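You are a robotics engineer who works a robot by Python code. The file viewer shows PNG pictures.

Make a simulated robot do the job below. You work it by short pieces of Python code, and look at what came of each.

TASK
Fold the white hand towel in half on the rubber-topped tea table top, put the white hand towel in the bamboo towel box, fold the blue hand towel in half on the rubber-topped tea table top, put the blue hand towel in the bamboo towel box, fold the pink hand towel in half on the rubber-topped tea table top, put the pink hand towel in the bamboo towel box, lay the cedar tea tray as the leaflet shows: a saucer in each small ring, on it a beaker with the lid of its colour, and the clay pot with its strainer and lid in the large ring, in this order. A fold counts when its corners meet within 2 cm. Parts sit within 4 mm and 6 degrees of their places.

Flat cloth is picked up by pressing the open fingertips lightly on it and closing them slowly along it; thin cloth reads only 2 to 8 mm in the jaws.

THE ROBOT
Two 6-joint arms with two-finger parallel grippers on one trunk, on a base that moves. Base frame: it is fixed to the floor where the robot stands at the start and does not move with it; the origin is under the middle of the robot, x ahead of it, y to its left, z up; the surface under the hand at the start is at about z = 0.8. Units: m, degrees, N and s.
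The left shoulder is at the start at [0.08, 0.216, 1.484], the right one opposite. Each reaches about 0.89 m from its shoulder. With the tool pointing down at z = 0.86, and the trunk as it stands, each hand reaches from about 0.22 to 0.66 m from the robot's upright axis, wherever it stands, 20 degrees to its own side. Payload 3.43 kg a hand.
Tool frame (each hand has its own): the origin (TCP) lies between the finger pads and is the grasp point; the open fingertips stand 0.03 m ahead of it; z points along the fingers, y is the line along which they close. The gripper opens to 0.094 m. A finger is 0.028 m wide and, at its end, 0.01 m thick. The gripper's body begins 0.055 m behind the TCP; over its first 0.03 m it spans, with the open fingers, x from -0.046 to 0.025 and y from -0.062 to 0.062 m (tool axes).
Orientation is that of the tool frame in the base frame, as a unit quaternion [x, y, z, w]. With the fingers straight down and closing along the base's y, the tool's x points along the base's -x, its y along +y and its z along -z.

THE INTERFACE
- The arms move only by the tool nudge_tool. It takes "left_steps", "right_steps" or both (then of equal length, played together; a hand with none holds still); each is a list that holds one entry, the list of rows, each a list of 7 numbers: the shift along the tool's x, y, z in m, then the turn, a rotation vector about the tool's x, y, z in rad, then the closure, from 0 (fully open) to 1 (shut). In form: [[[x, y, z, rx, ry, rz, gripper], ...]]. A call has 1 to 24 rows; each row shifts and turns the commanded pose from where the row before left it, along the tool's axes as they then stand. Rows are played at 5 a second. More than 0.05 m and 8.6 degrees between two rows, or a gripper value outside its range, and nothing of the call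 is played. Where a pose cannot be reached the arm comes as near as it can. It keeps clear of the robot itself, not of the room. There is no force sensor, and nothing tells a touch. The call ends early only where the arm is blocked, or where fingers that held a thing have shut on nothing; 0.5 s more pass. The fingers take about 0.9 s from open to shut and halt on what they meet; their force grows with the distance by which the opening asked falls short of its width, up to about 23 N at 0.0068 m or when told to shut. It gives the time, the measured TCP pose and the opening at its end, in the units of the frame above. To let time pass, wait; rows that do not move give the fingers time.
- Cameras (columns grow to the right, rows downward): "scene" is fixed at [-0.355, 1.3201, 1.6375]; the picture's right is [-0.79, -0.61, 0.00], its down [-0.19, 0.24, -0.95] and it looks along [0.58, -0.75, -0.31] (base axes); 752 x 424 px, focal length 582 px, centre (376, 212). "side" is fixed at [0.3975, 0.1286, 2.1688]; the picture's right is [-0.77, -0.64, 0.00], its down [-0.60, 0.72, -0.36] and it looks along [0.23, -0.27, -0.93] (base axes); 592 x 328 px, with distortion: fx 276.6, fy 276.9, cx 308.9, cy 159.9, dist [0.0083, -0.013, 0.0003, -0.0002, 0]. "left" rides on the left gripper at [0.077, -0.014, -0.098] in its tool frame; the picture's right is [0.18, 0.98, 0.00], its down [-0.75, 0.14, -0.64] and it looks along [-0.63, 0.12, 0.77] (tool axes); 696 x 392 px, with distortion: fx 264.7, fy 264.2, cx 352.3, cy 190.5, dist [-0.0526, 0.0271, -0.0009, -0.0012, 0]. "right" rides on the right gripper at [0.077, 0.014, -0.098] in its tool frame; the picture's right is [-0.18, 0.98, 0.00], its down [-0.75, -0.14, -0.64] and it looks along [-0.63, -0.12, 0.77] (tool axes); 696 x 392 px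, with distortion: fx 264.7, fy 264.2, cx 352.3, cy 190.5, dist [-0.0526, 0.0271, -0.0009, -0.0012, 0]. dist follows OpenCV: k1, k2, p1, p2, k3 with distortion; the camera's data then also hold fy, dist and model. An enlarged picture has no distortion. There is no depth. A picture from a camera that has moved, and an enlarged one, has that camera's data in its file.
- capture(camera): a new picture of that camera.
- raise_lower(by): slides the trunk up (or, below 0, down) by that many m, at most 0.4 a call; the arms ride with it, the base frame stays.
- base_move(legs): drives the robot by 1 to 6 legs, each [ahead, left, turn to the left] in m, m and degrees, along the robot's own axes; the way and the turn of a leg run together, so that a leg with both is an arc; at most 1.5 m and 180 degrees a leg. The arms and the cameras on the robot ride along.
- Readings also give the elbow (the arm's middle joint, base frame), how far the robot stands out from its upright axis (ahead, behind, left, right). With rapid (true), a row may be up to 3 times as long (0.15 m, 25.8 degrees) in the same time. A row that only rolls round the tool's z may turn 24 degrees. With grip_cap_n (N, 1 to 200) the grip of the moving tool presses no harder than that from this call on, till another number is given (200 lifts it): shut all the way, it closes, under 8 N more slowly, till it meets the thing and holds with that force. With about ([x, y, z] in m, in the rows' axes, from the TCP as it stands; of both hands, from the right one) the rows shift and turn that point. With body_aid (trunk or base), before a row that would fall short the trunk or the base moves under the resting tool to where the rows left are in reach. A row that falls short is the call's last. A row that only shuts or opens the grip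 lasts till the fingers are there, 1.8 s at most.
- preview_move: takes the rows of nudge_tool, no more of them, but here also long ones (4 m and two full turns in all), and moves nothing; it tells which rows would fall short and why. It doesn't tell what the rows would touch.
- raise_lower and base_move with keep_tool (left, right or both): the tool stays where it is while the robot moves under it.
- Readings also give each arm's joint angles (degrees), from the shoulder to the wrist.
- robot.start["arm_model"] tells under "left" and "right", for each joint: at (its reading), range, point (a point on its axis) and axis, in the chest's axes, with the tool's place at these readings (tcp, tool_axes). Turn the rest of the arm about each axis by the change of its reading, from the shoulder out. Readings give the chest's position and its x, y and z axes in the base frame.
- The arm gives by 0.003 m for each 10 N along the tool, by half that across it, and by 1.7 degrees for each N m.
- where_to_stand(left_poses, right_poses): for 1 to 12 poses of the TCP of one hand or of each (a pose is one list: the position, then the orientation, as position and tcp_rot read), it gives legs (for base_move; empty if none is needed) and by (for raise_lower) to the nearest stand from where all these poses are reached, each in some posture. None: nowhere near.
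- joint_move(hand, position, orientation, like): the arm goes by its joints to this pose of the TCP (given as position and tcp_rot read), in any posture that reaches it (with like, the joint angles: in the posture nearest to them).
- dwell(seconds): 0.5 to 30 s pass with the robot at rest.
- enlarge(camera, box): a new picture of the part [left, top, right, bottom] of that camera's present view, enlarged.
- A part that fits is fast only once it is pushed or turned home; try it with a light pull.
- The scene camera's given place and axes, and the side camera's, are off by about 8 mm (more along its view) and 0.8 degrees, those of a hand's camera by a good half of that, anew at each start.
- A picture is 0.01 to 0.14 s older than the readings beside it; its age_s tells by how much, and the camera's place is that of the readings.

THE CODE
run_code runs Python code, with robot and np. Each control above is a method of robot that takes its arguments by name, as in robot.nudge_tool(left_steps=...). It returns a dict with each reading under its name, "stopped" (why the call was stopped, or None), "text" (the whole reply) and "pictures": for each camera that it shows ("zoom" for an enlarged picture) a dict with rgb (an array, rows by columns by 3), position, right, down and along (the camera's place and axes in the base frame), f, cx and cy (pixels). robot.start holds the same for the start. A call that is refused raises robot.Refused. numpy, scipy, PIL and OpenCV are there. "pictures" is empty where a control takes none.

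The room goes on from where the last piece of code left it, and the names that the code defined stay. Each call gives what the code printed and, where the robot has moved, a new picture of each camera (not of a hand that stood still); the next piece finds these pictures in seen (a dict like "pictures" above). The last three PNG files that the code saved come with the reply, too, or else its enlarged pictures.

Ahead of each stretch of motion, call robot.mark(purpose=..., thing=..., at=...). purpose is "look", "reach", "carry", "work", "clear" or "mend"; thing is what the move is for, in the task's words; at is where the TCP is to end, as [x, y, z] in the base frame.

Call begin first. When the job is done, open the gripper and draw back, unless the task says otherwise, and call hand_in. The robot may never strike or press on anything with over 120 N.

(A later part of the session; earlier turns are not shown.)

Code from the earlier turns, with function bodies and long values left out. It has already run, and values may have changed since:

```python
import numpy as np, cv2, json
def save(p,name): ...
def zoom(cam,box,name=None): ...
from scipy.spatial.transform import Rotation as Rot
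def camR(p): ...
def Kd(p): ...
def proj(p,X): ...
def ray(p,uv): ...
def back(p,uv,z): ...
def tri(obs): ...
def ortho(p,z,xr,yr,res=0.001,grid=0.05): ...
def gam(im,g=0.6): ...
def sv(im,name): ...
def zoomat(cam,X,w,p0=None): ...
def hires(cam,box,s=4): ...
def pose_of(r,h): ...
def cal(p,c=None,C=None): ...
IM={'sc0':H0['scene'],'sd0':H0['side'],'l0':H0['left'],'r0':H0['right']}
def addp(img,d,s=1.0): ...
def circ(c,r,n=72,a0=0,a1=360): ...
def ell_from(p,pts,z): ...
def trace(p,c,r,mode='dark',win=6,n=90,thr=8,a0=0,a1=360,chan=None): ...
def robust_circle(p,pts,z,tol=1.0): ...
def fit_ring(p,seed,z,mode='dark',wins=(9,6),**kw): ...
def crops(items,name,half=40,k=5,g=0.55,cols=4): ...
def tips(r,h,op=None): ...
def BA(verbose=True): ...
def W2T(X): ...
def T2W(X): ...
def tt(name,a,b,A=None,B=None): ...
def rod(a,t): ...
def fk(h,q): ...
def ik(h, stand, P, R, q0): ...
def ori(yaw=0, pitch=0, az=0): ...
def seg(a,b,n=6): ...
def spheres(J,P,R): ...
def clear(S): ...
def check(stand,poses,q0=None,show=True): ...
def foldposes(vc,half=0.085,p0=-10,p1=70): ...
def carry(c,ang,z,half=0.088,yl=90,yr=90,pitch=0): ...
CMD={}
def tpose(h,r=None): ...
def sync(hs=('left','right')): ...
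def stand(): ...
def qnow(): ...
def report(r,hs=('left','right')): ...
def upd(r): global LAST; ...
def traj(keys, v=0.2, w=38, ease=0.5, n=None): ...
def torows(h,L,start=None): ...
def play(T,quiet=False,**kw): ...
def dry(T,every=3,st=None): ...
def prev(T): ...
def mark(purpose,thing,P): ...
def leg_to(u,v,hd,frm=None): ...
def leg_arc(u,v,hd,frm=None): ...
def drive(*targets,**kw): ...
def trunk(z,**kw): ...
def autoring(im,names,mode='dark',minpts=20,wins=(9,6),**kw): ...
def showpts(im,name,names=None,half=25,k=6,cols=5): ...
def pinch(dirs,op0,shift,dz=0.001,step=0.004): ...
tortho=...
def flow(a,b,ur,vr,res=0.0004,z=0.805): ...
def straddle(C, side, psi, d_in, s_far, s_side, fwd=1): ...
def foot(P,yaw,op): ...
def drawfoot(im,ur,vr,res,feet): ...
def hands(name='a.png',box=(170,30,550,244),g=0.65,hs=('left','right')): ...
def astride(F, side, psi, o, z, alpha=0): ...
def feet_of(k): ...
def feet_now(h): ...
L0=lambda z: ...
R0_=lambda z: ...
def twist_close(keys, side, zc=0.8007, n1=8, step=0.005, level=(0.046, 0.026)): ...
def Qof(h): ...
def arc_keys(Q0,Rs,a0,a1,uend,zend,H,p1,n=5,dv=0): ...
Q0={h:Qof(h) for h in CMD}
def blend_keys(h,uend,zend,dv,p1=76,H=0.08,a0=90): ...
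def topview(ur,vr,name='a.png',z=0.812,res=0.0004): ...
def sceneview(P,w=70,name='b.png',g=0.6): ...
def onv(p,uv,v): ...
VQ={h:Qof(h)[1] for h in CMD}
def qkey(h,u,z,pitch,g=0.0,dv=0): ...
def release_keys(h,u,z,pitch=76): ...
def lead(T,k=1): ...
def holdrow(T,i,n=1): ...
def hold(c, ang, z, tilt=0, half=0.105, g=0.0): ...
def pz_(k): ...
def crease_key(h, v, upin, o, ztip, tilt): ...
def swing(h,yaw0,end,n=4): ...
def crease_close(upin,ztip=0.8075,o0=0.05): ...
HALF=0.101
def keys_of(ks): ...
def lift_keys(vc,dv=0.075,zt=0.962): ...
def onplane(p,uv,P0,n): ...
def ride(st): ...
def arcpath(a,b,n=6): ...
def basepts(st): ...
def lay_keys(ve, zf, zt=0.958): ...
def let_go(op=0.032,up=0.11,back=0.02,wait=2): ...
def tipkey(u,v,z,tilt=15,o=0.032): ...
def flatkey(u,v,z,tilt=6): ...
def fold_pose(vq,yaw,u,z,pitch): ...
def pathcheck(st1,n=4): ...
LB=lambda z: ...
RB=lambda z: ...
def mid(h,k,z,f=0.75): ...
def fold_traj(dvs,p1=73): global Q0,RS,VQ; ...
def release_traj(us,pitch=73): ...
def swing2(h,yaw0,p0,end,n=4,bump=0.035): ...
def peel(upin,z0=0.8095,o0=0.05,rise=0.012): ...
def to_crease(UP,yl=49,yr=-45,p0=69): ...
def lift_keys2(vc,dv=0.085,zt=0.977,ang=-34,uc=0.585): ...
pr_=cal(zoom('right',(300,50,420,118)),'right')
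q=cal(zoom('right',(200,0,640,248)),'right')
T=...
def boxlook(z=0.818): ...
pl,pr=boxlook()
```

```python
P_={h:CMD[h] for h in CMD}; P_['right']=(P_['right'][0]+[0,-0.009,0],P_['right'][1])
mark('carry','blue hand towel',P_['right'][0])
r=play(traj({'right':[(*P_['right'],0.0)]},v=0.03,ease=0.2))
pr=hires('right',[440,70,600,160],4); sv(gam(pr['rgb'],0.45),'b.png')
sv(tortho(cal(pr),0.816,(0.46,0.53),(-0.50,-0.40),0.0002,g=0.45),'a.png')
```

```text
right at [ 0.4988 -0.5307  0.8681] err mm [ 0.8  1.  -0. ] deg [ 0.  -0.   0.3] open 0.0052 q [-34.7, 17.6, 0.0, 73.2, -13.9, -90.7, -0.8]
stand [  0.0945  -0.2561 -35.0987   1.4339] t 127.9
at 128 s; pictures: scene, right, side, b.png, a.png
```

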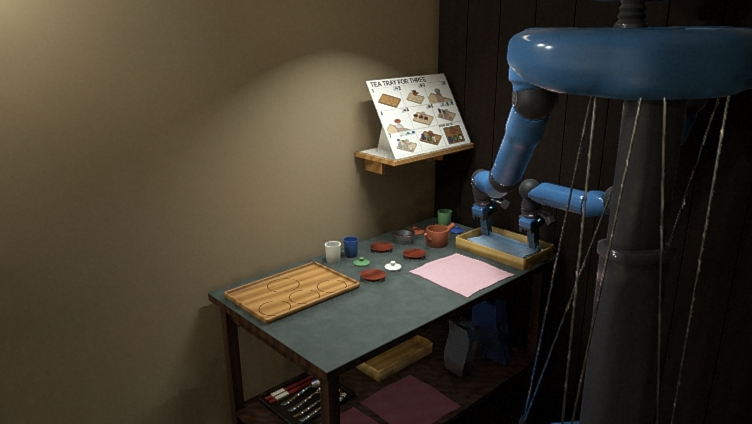

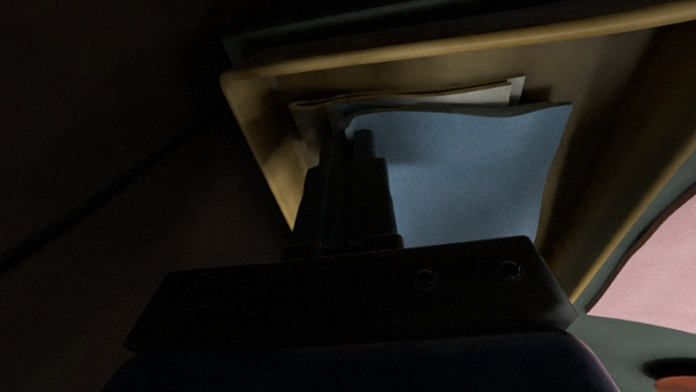

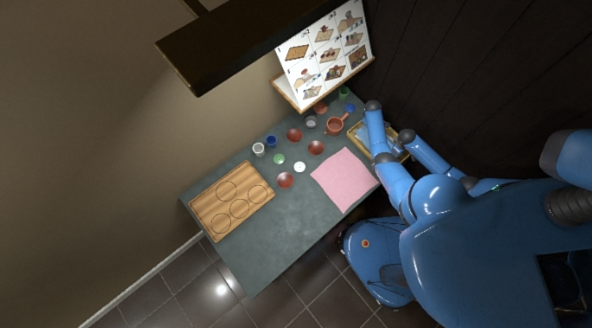

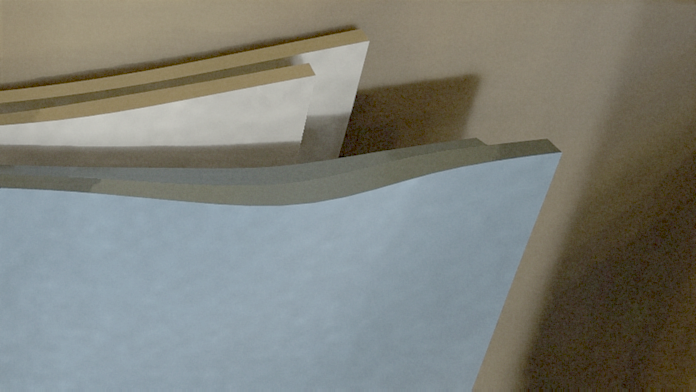

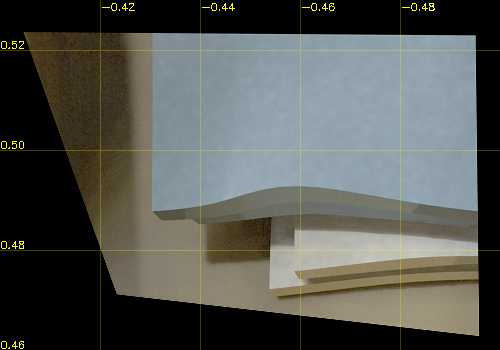

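```python
def leave_box():
    P_={h:CMD[h] for h in CMD}
    T=traj({h:[(P_[h][0]+[0,0.008,0.035],P_[h][1],0.032),(np.array([P_[h][0][0],-0.492,0.98]),ori(0,8,-90),0.032)] for h in CMD},v=0.14,ease=0.4)
    return {h:[(P_[h][0],P_[h][1],0.032)]+[(p,R,0.032) for p,R,_ in L] for h,L in T.items()}
T=leave_box(); dry(T,4)
mark('clear','blue hand towel',T['left'][-1][0])
r=play(T)
pl,pr=boxlook(0.822); ps=topview((0.42,0.78),(-0.64,-0.36),'c.png',0.822,0.0005); pz=sceneview([0.6,-0.5,0.83],110)
```

```text
rows 8
l e0 [ -5  34  46  11 -72  37] box 0.057 | r e0 [-35  17  73 -14 -91  -1] box 0.057 | gap 0.048
l e0 [ -4  31  65   9 -88  40] wallR 0.080 | r e0 [ -36   18   86  -12 -103   -2] wallR 0.074 | gap 0.037
l e0 [ -4  31  73   6 -99  40] wallR 0.089 | r e0 [ -37   19   92   -9 -111   -1] wallR 0.089 | gap 0.033
left at [ 0.7001 -0.491   0.9812] err mm [0.1 1.  1.2] deg [-0.1  0.1  0.2] open 0.032 q [-3.8, 31.0, 0.0, 73.1, 6.5, -99.1, 40.4]
right at [ 0.4987 -0.4912  0.98  ] err mm [0.7 0.8 0. ] deg [-0.2 -0.2  0.2] open 0.0322 q [-37.2, 19.0, 0.0, 92.1, -8.8, -111.0, -1.3]
stand [  0.0944  -0.2562 -35.1028   1.4339] t 130.6
at 131 s; pictures: scene, right, left, side, a.png, c.png, b.png
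```

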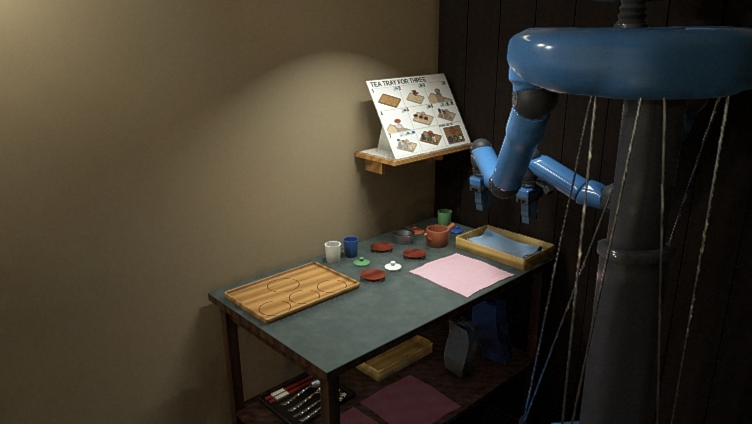

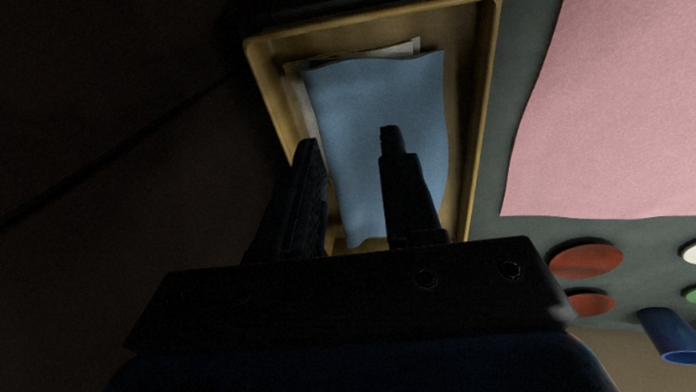

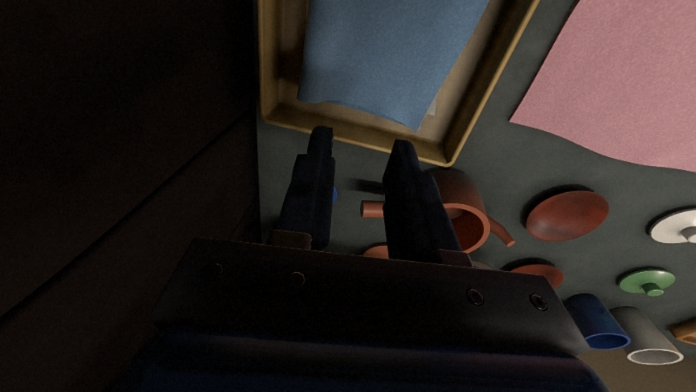

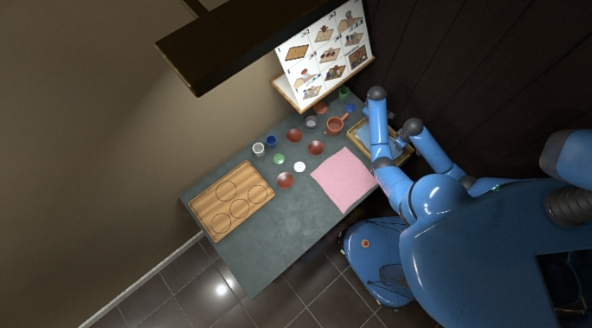

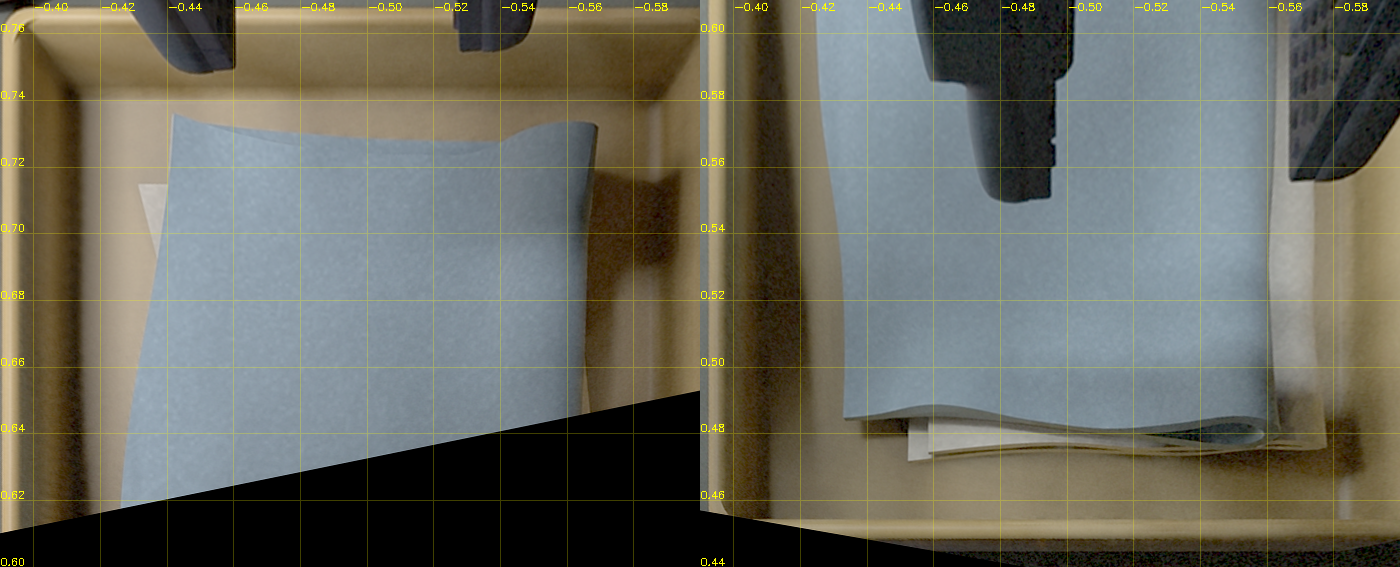

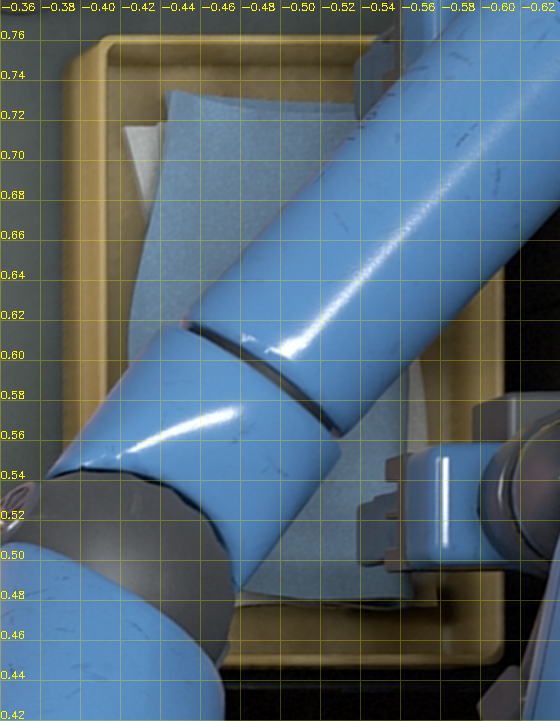

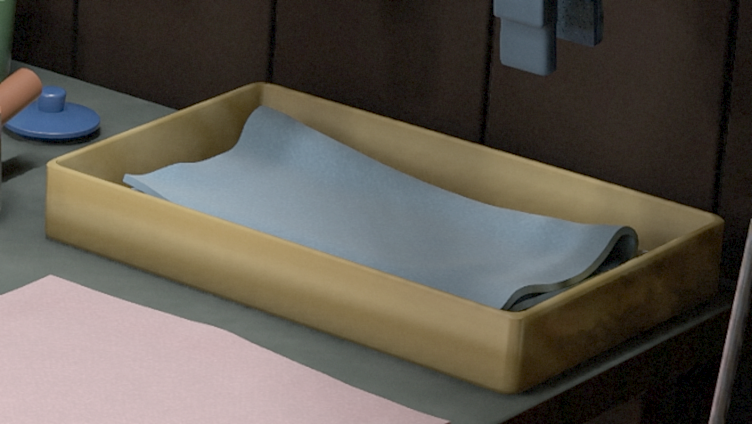

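```python
q0={'left':np.array([-11,33,0,66,0,-100,60.]),'right':np.array([-11,33,0,66,0,-100,56.])}
for st in [(0.078,-0.222,0,1.434),(0.078,-0.195,0,1.434),(0.078,-0.195,0,1.38)]:
    print(st)
    check(st,[{'left':fold_pose(-0.115,45,*k),'right':fold_pose(-0.326,-45,*k)} for k in[(0.686,0.8,0),(0.58,0.89,43),(0.548,0.868,57),(0.526,0.843,66),(0.505,0.828,70),(0.47,0.84,70),(0.445,0.865,64)]],q0)
```

```text
(0.078, -0.222, 0, 1.434)
l e0 [-10  41  28   0 -69  55] table 0.074 | r e0 [-11  41  28   0 -69  56] box 0.038 | gap 0.062
l e0 [-20 -11 107 -16 -56  69] table 0.129 | r e0 [-21 -11 107 -17 -56  70] box 0.092 | gap 0.062
l e0 [-26 -20 103 -40 -36  94] table 0.078 | r e0 [-27 -20 103 -41 -36  95] box 0.051 | gap 0.062
l e0 [-32 -22  94 -74 -30 131] table 0.049 | r e0 [-33 -22  93 -74 -31 132] box 0.023 | gap 0.062
l e0 [-37 -23  88 -91 -35 151] table 0.036 | r e0 [-38 -23  88 -90 -35 151] box 0.028 | gap 0.062
l e0 [-46 -28  93 -87 -43 150] table 0.068 | r e0 [-47 -27  93 -86 -44 150] wallR 0.035 | gap 0.062
l e0 [-51 -33 105 -71 -48 136] table 0.108 | r e0 [-52 -32 105 -70 -48 136] wallR 0.006 | gap 0.062
(0.078, -0.195, 0, 1.434)
l e0 [-13  44  22   0 -66  58] table 0.074 | r e0 [ -8  39  32   0 -71  53] box 0.038 | gap 0.062
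l e0 [-25  -9 106 -20 -58  75] table 0.129 | r e0 [-16 -12 108 -13 -55  64] box 0.092 | gap 0.062
l e0 [-32 -18 101 -44 -40 101] table 0.078 | r e0 [-21 -21 104 -34 -32  87] box 0.051 | gap 0.062
l e0 [-39 -20  92 -74 -36 133] table 0.049 | r e0 [-25 -24  95 -74 -24 129] box 0.023 | gap 0.062
l e0 [-44 -21  86 -87 -41 149] table 0.036 | r e0 [-30 -25  89 -96 -28 153] box 0.028 | gap 0.062
l e0 [-53 -25  92 -83 -49 149] table 0.068 | r e0 [-38 -30  94 -91 -36 152] box 0.060 | gap 0.062
l e0 [-57 -29 103 -69 -54 136] table 0.108 | r e0 [-43 -35 106 -72 -40 134] wallR 0.039 | gap 0.062
(0.078, -0.195, 0, 1.38)
l e0 [-13  36  48   0 -84  58] table 0.074 | r e0 [ -8  33  52   0 -85  53] box 0.038 | gap 0.062
l e0 [-25  -9 115 -18 -67  71] table 0.129 | r e0 [-16 -12 117 -12 -64  62] box 0.092 | gap 0.062
l e0 [-32 -19 112 -38 -47  92] table 0.078 | r e0 [-21 -23 115 -27 -40  78] box 0.051 | gap 0.062
l e0 [-39 -23 104 -63 -40 119] table 0.049 | r e0 [-25 -27 107 -57 -28 110] box 0.023 | gap 0.062
l e0 [-44 -25 100 -76 -42 135] table 0.036 | r e0 [-30 -29 102 -79 -29 134] box 0.028 | gap 0.062
l e0 [-53 -29 104 -76 -51 137] table 0.068 | r e0 [-38 -34 107 -79 -36 137] wallR 0.054 | gap 0.062
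l e0 [-57 -32 115 -64 -58 127] table 0.108 | r e0 [-43 -38 117 -63 -43 123] wallR 0.027 | gap 0.062
at 131 s; pictures: none, as the robot has not moved
```

```python
PK=(0.085,-0.19,0)
pathcheck(PK)
mark('reach','pink hand towel',[0.704,-0.115,0.83])
r=drive(PK)
LP=lambda z:astride((0.7165,-0.147),1,45,0.0625,z); RP=lambda z:astride((0.712,-0.311),-1,45,0.063,z,8)
T=traj({'left':[mid('left',LP(0.83),0.925,0.7),LP(0.83)],'right':[mid('right',RP(0.83),0.925,0.8),RP(0.83)]},v=0.18,w=40)
dry(T,2); prev(T)
ur,vr=(0.58,0.86),(-0.45,-0.05)
sv(drawfoot(tortho(cal(IM['r1']),0.805,ur,vr,0.0004),ur,vr,0.0004,feet_of(LP(0.8))+feet_of(RP(0.8))),'a.png')
IM['sd2']=hires('side',[240,70,430,220],5)
sv(drawfoot(tortho(cal(IM['sd0']),0.805,ur,vr,0.0004),ur,vr,0.0004,feet_of(LP(0.8))+feet_of(RP(0.8))),'b.png')
```

```text
[  0.096  -0.239 -26.327] base u 0.398 v -0.585 [ 0.73 -0.38  0.98] [ 0.531 -0.411  0.98 ] l e0 [ -4  31  73   6 -99  40] shelf 0.071 | r e0 [ -37   19   92   -9 -111   -1] wallR 0.108 | gap 0.033
[  0.095  -0.222 -17.551] base u 0.371 v -0.563 [ 0.743 -0.265  0.98 ] [ 0.551 -0.325  0.98 ] l e0 [ -4  31  73   6 -99  40] shelf 0.062 | r e0 [ -37   19   92   -9 -111   -1] wallR 0.124 | gap 0.033
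[ 0.091 -0.206 -8.776] base u 0.342 v -0.533 [ 0.739 -0.149  0.98 ] [ 0.557 -0.238  0.98 ] l e0 [ -4  31  73   6 -99  40] shelf 0.071 | r e0 [ -37   19   92   -9 -111   -1] wallR 0.145 | gap 0.033
[ 0.085 -0.19  -0.   ] base u 0.310 v -0.495 [ 0.716 -0.035  0.98 ] [ 0.551 -0.151  0.98 ] l e0 [ -4  31  73   6 -99  40] shelf 0.143 | r e0 [ -37   19   92   -9 -111   -1] wallR 0.170 | gap 0.033
legs [[-0.029, 0.061, 35.103]] stand [ 0.0855 -0.1907 -0.2266  1.4339] [0.052, -0.1982, -9.8] t 132.8
rows 13
l e0 [ -4  31  73   6 -99  41] shelf 0.140 | r e0 [ -36   19   92   -9 -111    0] wallR 0.169 | gap 0.036
l e0 [ -5  31  72   5 -99  43] shelf 0.135 | r e0 [ -32   19   91   -8 -109    8] wallR 0.169 | gap 0.034
l e0 [ -7  32  70   4 -98  46] shelf 0.131 | r e0 [ -26   20   88   -8 -106   18] wallR 0.169 | gap 0.029
l e0 [ -9  32  66   3 -95  49] shelf 0.130 | r e0 [ -21   21   84   -7 -102   28] wallR 0.169 | gap 0.041
l e0 [-11  33  62   2 -92  53] shelf 0.121 | r e0 [-16  23  77  -7 -96  39] box 0.152 | gap 0.063
l e0 [-13  35  50   1 -84  57] shelf 0.115 | r e0 [-12  26  65  -7 -87  50] box 0.102 | gap 0.056
l e0 [-14  39  38   0 -77  60] table 0.104 | r e0 [-10  29  55  -7 -79  56] box 0.069 | gap 0.048
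every row is in reach
at 133 s; pictures: scene, right, left, side, a.png, b.png
```

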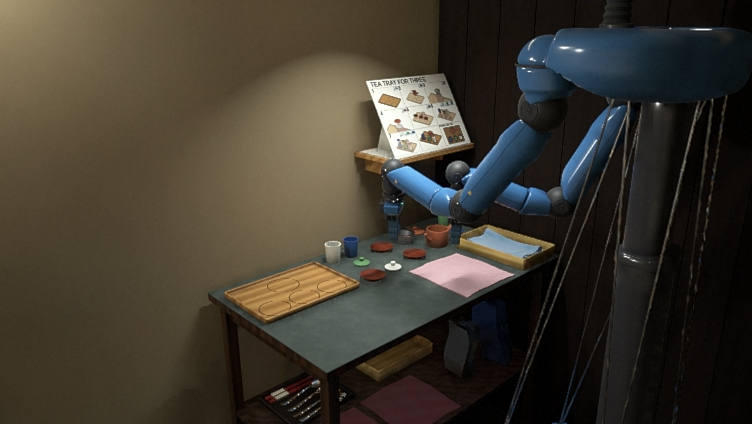

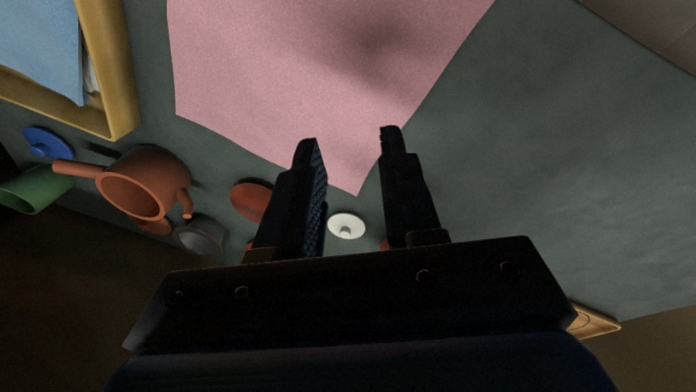

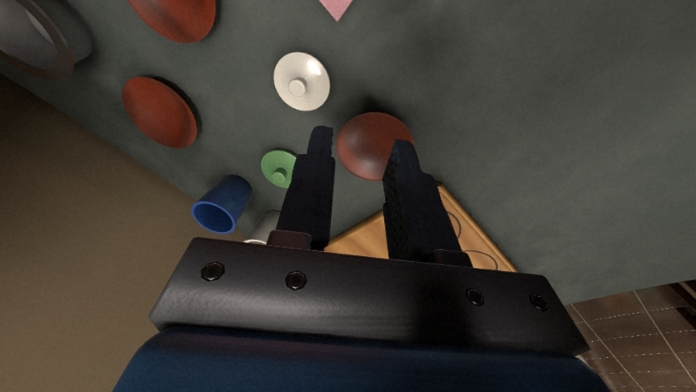

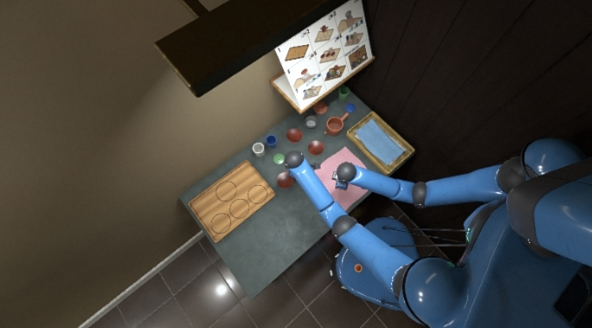

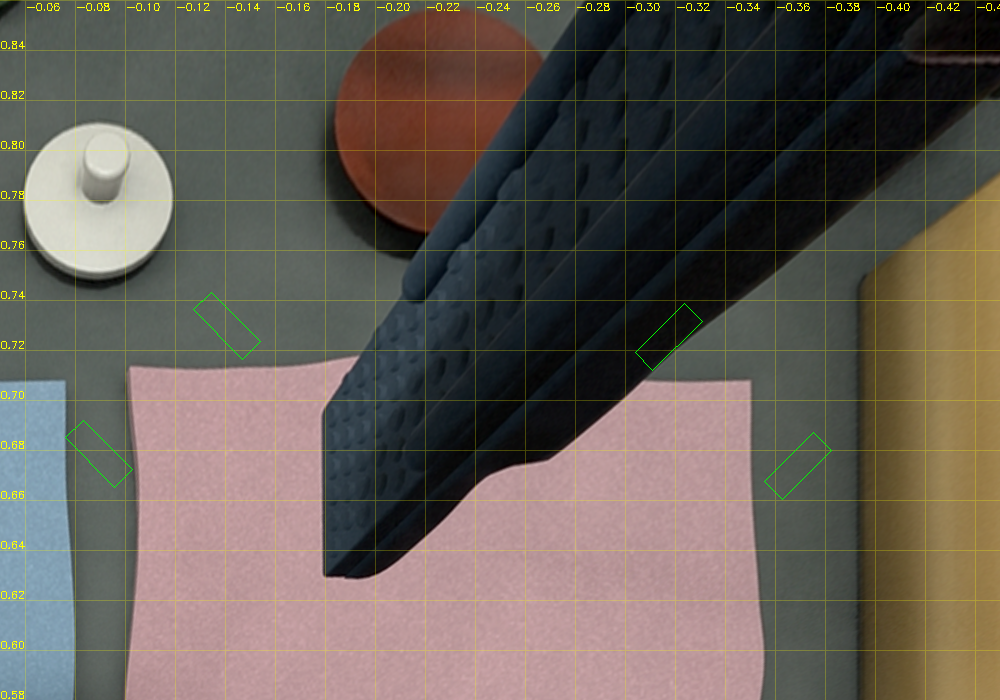

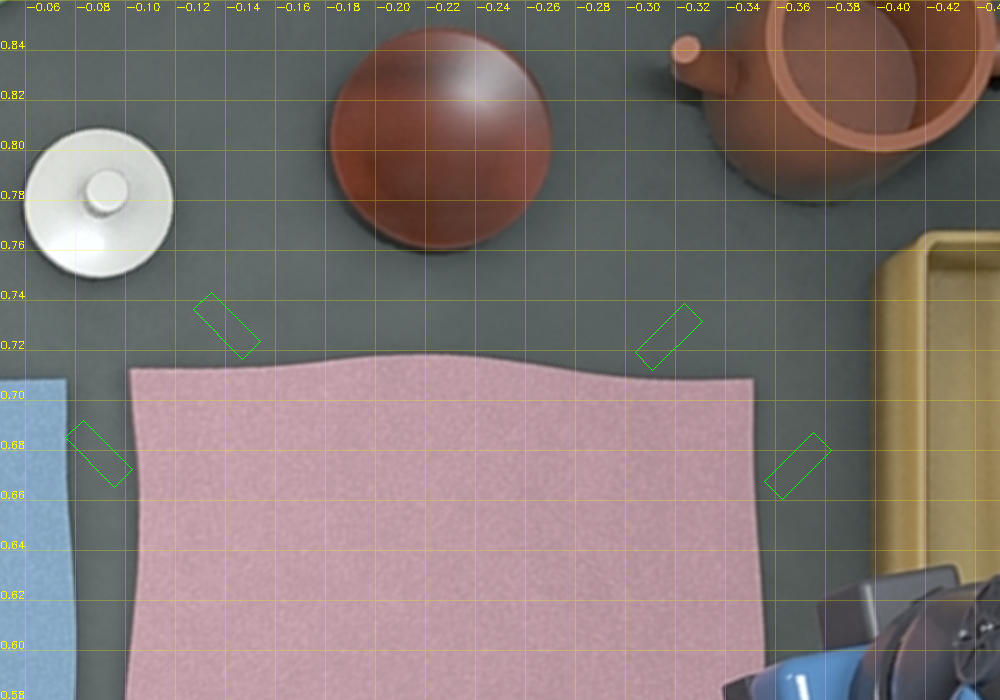

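```python
IM['r5']=hires('right',[0,0,420,280],3); IM['l5']=hires('left',[0,0,460,260],3)
ps=topview((0.42,0.78),(-0.64,-0.36),'c.png',0.822,0.0005)
LP=lambda z:astride((0.7168,-0.147),1,45,0.066,z); RP=lambda z:astride((0.7125,-0.311),-1,45,0.063,z,8)
T=traj({'left':[mid('left',LP(0.83),0.925,0.7),LP(0.83)],'right':[mid('right',RP(0.83),0.925,0.8),RP(0.83)]},v=0.18,w=40)
r=play(T); sync()
r=play(traj({'left':[LP(0.7995)],'right':[RP(0.7995)]},v=0.05,ease=0.3))
for h in CMD: print(np.array(feet_now(h)).round(4).reshape(-1,3).tolist())
low={h:np.array(feet_now(h))[:,:,2].min() for h in CMD}; print(low)
if max(low.values())<0.8018:
    T={'left':twist_close([(0.7168,-0.147,45,0.066,0),(0.7135,-0.1435,45,0.056,0)],1,0.8002,n1=2),'right':twist_close([(0.7125,-0.311,45,0.063,8),(0.7085,-0.3125,45,0.056,8)],-1,0.8002,n1=2)}
    mark('work','pink hand towel',T['left'][-1][0])
    r=play(T)
hands('b.png');
```

```text
left at [ 0.7022 -0.1131  0.8609] err mm [-1.2  0.6  0.9] deg [-0.1  0.1 -0. ] open 0.065 q [-14.2, 38.1, 0.0, 39.3, 0.1, -77.4, 59.3]
right at [ 0.6964 -0.3393  0.8627] err mm [-0.7  0.8  1. ] deg [-0.1  0.   0. ] open 0.0622 q [-9.9, 28.9, 0.0, 55.2, -6.8, -79.6, 55.6]
stand [ 0.0846 -0.1894 -0.2491  1.4339] t 136.0
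left at [ 0.7033 -0.1138  0.8303] err mm [-0.  -0.1  0.8] deg [-0.  0. -0.] open 0.065 q [-14.3, 48.9, 0.0, 11.8, 0.0, -60.6, 59.3]
right at [ 0.697  -0.3397  0.8322] err mm [-0.1  0.4  1. ] deg [-0.3 -0.   0.1] open 0.0622 q [-9.8, 31.4, 0.0, 45.5, -7.1, -72.4, 56.4]
stand [ 0.0838 -0.1897 -0.2435  1.4334] t 137.4
[[0.6705, -0.1007, 0.8003], [0.6903, -0.081, 0.8003], [0.6832, -0.0739, 0.8003], [0.6634, -0.0937, 0.8003], [0.7164, -0.1467, 0.8003], [0.7362, -0.1269, 0.8003], [0.7433, -0.134, 0.8003], [0.7235, -0.1538, 0.8003]]
[[0.7121, -0.311, 0.8004], [0.7317, -0.3305, 0.8044], [0.7388, -0.3235, 0.8044], [0.7192, -0.3039, 0.8004], [0.6682, -0.3551, 0.8006], [0.6879, -0.3746, 0.8046], [0.6808, -0.3817, 0.8046], [0.6612, -0.3621, 0.8006]]
{'left': np.float64(0.8002999999999999), 'right': np.float64(0.8004039794576375)}
left at [ 0.7036 -0.114   0.8303] err mm [-0.  -0.2  0.1] deg [ 0.   0.  -0.2] open 0.0026 q [-14.3, 48.9, 0.0, 11.6, 0.0, -60.5, 59.4]
right at [ 0.6978 -0.3422  0.8305] err mm [-0.8 -0.   0.3] deg [-0.  -0.1 -0.2] open 0.0076 q [-7.0, 36.3, 0.0, 36.7, 0.0, -72.8, 52.0]
stand [ 0.0845 -0.1896 -0.2558  1.4339] t 148.0
at 148 s; pictures: scene, right, left, side, c.png, b.png
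```

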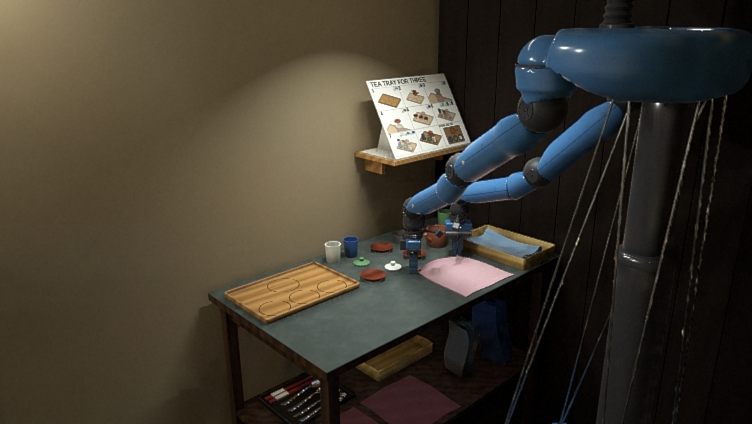

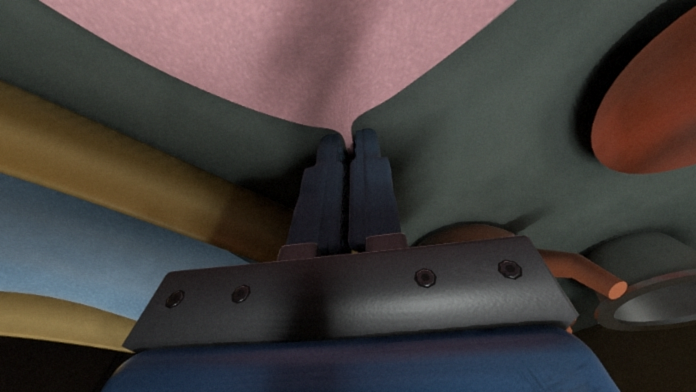

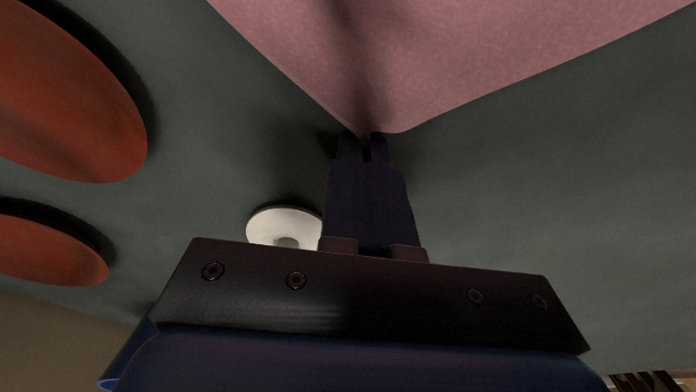

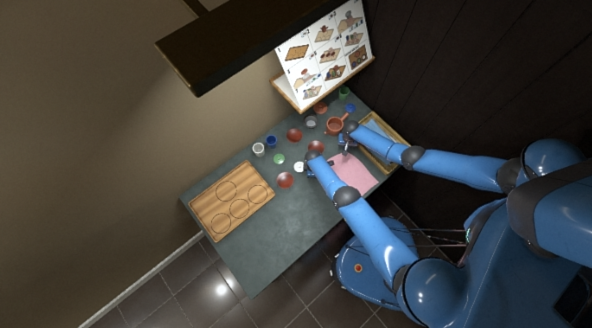

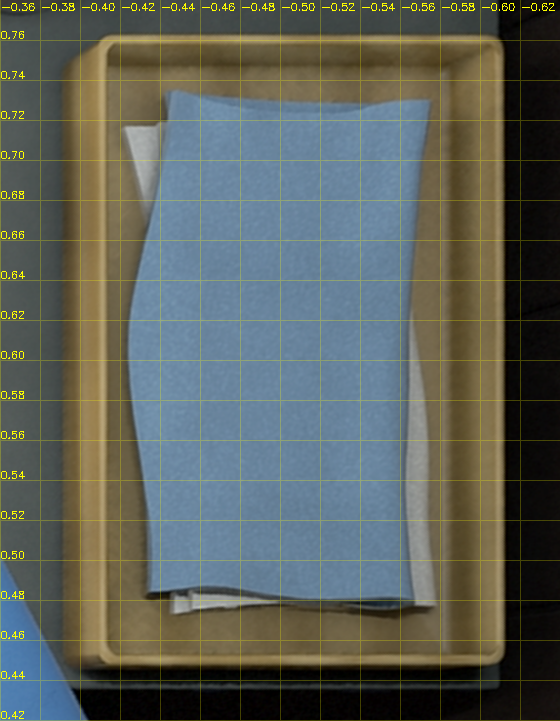

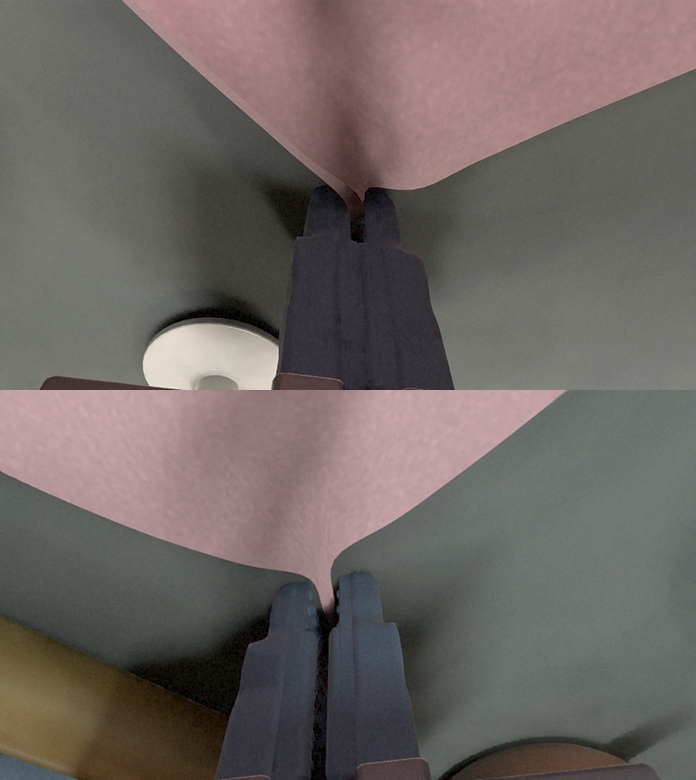

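```python
T=fold_traj({'left':0.010,'right':0.008},70); print(Q0)
dry(T,4); prev(T)
mark('work','pink hand towel',T['left'][-1][0])
r=play(T)
ps=topview((0.40,0.66),(-0.41,-0.05)); pz=sceneview([0.53,-0.12,0.81],60)
```

```text
{'left': array([ 0.6937, -0.1237,  0.8002]), 'right': array([ 0.6887, -0.3323,  0.8002])}
rows 19
l e3 [-14  53   2   0 -55  60] table 0.078 | r e0 [ -7  35  40   0 -74  52] box 0.039 | gap 0.059
l e98 [-18  54   2  -7 -51  67] shelf 0.127 | r e0 [ -9  14  82  -2 -82  53] box 0.090 | gap 0.060
l e185 [-27  48   2 -37 -38 102] table 0.139 | r e0 [-12  -4 105  -7 -68  58] box 0.101 | gap 0.042
l e196 [-41  33   2 -97 -48 172] table 0.021 | r e0 [-18 -19 108 -20 -42  72] box 0.073 | gap -0.005
l e0 [-42 -20  90 -80 -39 140] table 0.044 | r e0 [-26 -25  93 -85 -24 140] box 0.022 | gap 0.061
l e0 [-45 -21  87 -86 -42 149] table 0.035 | r e0 [-29 -25  90 -96 -27 153] box 0.025 | gap 0.061
every row is in reach
left at [ 0.4868 -0.1026  0.8482] err mm [ 0.6  1.2 -1.4] deg [ 0.1  0.1 -0.2] open 0.0024 q [-44.5, -20.8, 0.0, 86.7, -86.4, -41.2, 148.9]
right at [ 0.486  -0.3342  0.8484] err mm [-0.2  0.  -1.2] deg [ 0.2 -0.1  0.2] open 0.006 q [-28.8, -25.4, 0.0, 89.4, -97.0, -26.6, 153.4]
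stand [ 0.0846 -0.1897 -0.2491  1.4339] t 152.3
at 152 s; pictures: scene, right, left, side, a.png, b.png
```

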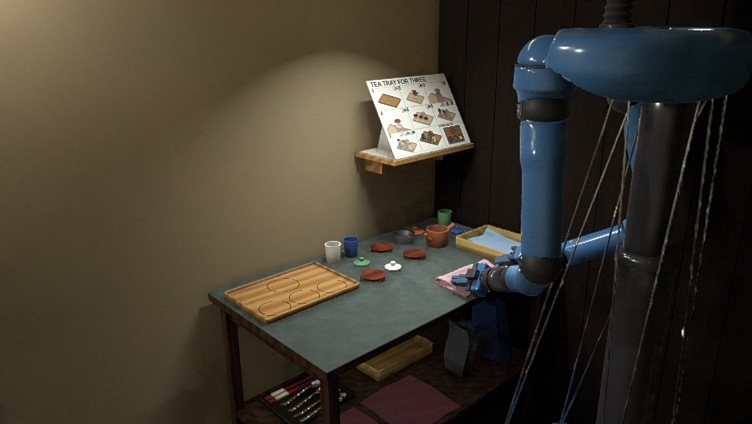

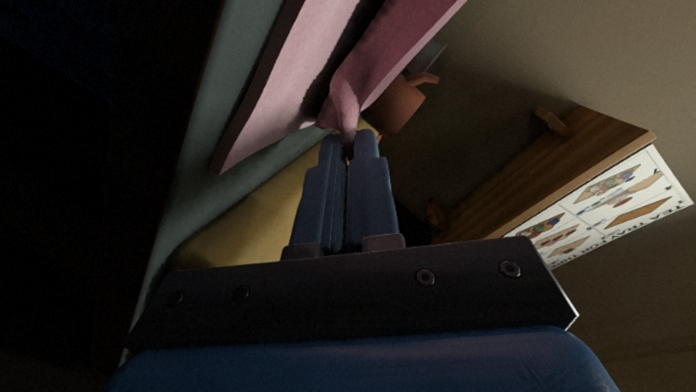

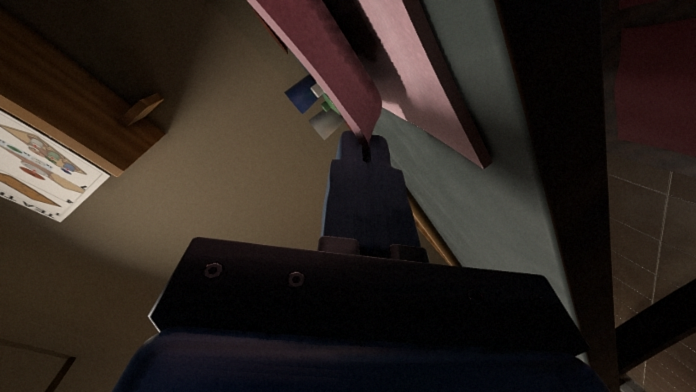

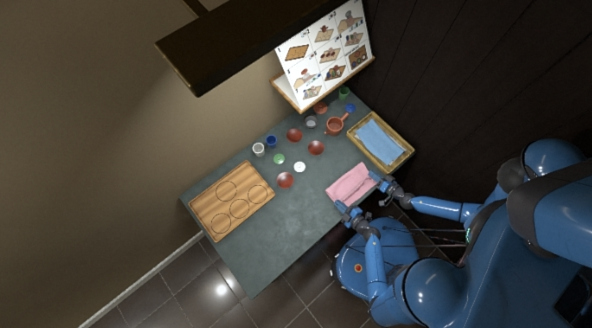

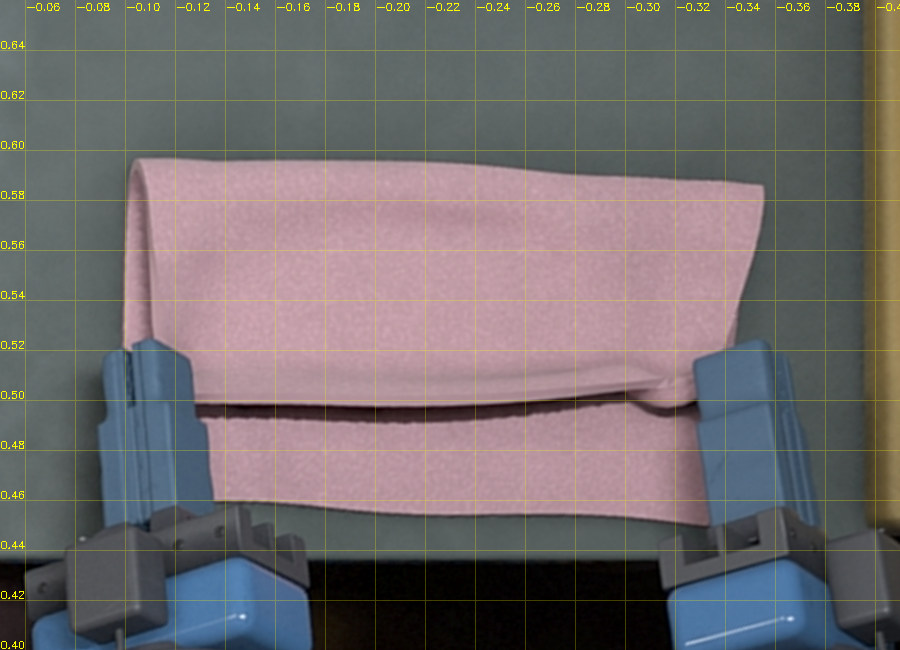

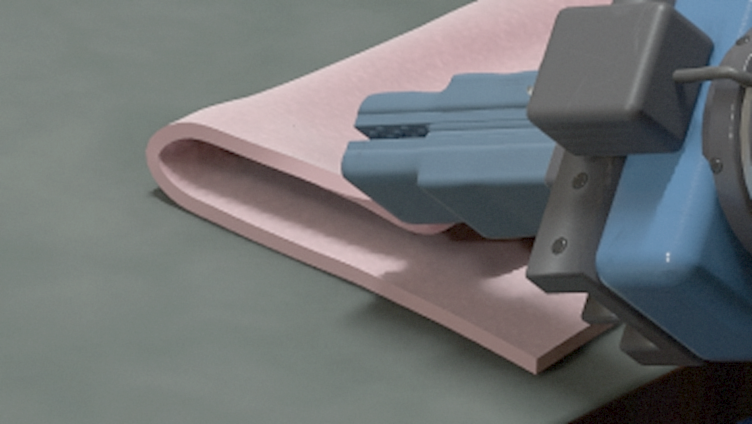

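```python
T=traj({'left':[qkey('left',0.485,0.827,70)],'right':[qkey('right',0.500,0.828,70)]},v=0.05,ease=0.3)
mark('work','pink hand towel',T['left'][-1][0])
r=play(T)
ps=topview((0.40,0.66),(-0.41,-0.05)); pz=sceneview([0.52,-0.12,0.81],60)
```

```text
left at [ 0.4612 -0.1029  0.8453] err mm [ 1.   0.9 -1.3] deg [-0.1  0.2 -0.2] open 0.0024 q [-50.8, -22.9, 0.0, 87.5, -85.6, -46.8, 151.5]
right at [ 0.4754 -0.3342  0.8464] err mm [ 0.2  0.  -1.2] deg [ 0.2 -0.1  0.2] open 0.006 q [-30.9, -26.4, 0.0, 89.6, -97.4, -28.6, 154.9]
stand [ 0.0845 -0.1896 -0.2491  1.4339] t 153.6
at 154 s; pictures: scene, right, left, side, a.png, b.png
```

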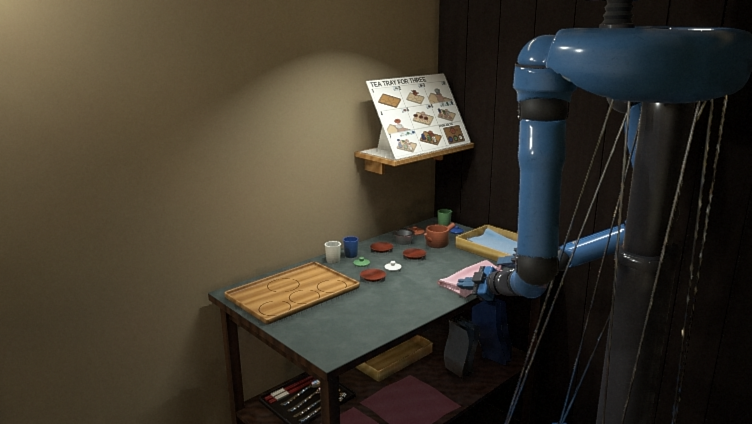

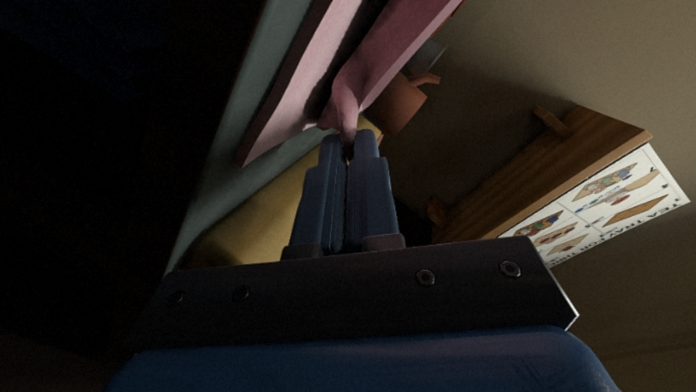

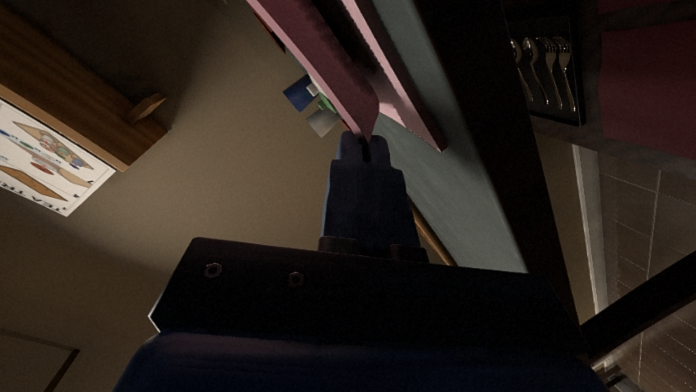

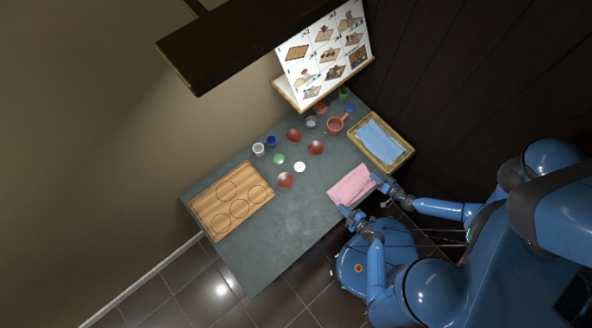

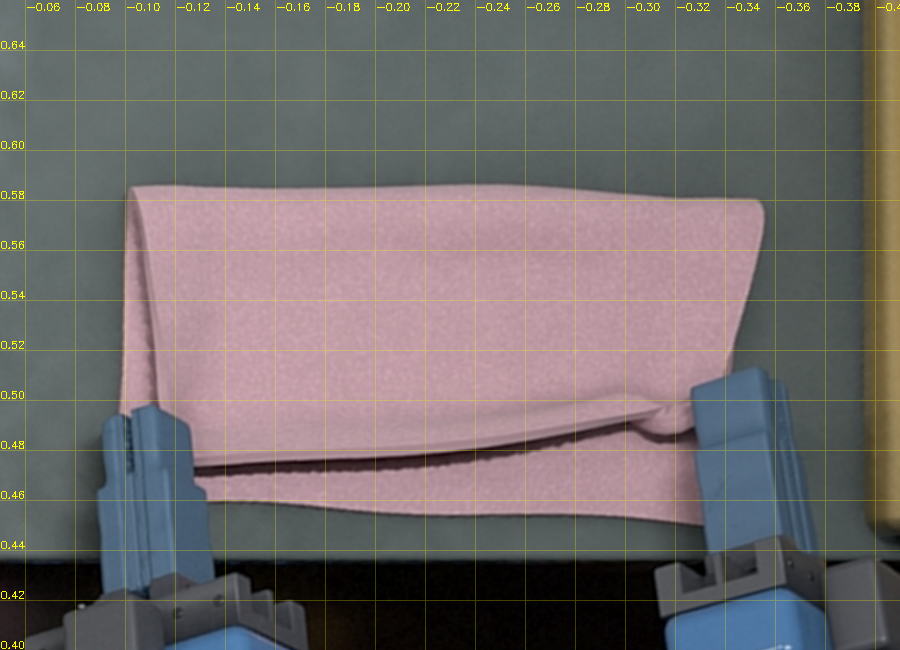

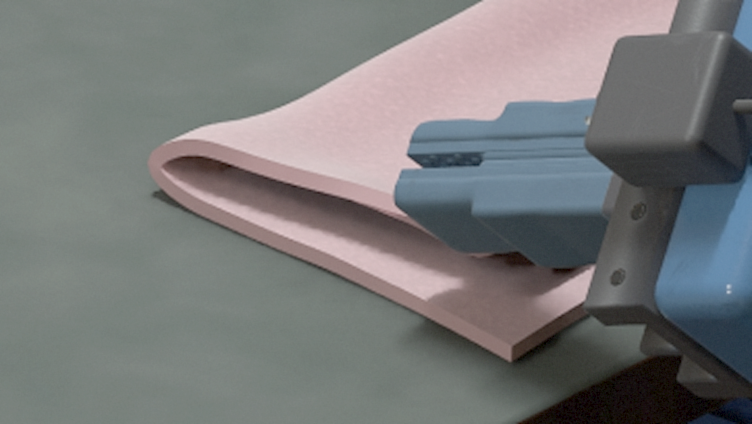

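```python
VQ['left']+=0.004
def release_traj2(us,pitch=70):
    K={}
    for h,u in us.items():
        k0=qkey(h,u,0.826,pitch); R=k0[1]; y=R.apply([0,1,0]); y=y*np.sign(y[2]); P1=k0[0]+y*0.008
        K[h]=[k0,(P1,R,0.026),(P1+[-0.028,0,0.007],R,0.036),(P1+[0.441-u,0,0.033],Rot.from_rotvec([0,np.radians(4),0])*R,0.048)]
    T=traj(K,v=0.06,ease=0.3)
    i=[k for k,(p,_,g) in enumerate(T['left']) if g>=0.024][0]
    return holdrow(T,i,1)
T=release_traj2({'left':0.481,'right':0.498}); dry(T,4); prev(T)
mark('clear','pink hand towel',T['left'][-1][0])
r=play(T); print(r['stands out'])
ps=topview((0.40,0.66),(-0.41,-0.05)); pz=sceneview([0.52,-0.14,0.81],70)
```

```text
rows 10
l e0 [-52 -23  88 -86 -48 152] table 0.050 | r e0 [-32 -26  89 -97 -29 155] box 0.034 | gap 0.066
l e0 [-58 -25  91 -82 -53 151] table 0.068 | r e0 [-37 -29  92 -92 -34 152] box 0.051 | gap 0.056
l e0 [-63 -29 100 -73 -59 143] table 0.104 | r e0 [-48 -35 103 -78 -44 143] wallR 0.034 | gap 0.054
l e0 [-63 -29 101 -72 -59 142] table 0.107 | r e0 [-49 -35 104 -77 -45 142] wallR 0.030 | gap 0.054
left hand would fall short: row 8, 9 (row 8: the arm would meet the robot's body; short by 0.005 m and 1.0 degrees; no clear posture reaches the last pose from here; it does with the base -0.071 m ahead and 0.071 to the left; it does with the tool turned by [-6.0, -10.0, -10.0] degrees about the base axes; with body_aid the robot looks for a place from which the rows are in reach)
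left at [ 0.4233 -0.1044  0.8648] err mm [  5.2   1.1 -19.1] deg [-0.1 -2.6 -0.3] open 0.0432 q [-62.2, -27.4, 0.0, 95.0, -78.1, -57.3, 148.6]
right at [ 0.4281 -0.3286  0.8698] err mm [ 10.   -0.1 -14.1] deg [-0.  -1.4  0.1] open 0.0432 q [-45.8, -33.3, 0.0, 99.5, -82.3, -41.6, 146.0]
stand [ 0.0844 -0.1898 -0.2491  1.4339] t 155.7
[0.38, 0.38, 0.41, 0.42]
at 156 s; pictures: scene, right, left, side, a.png, b.png
```

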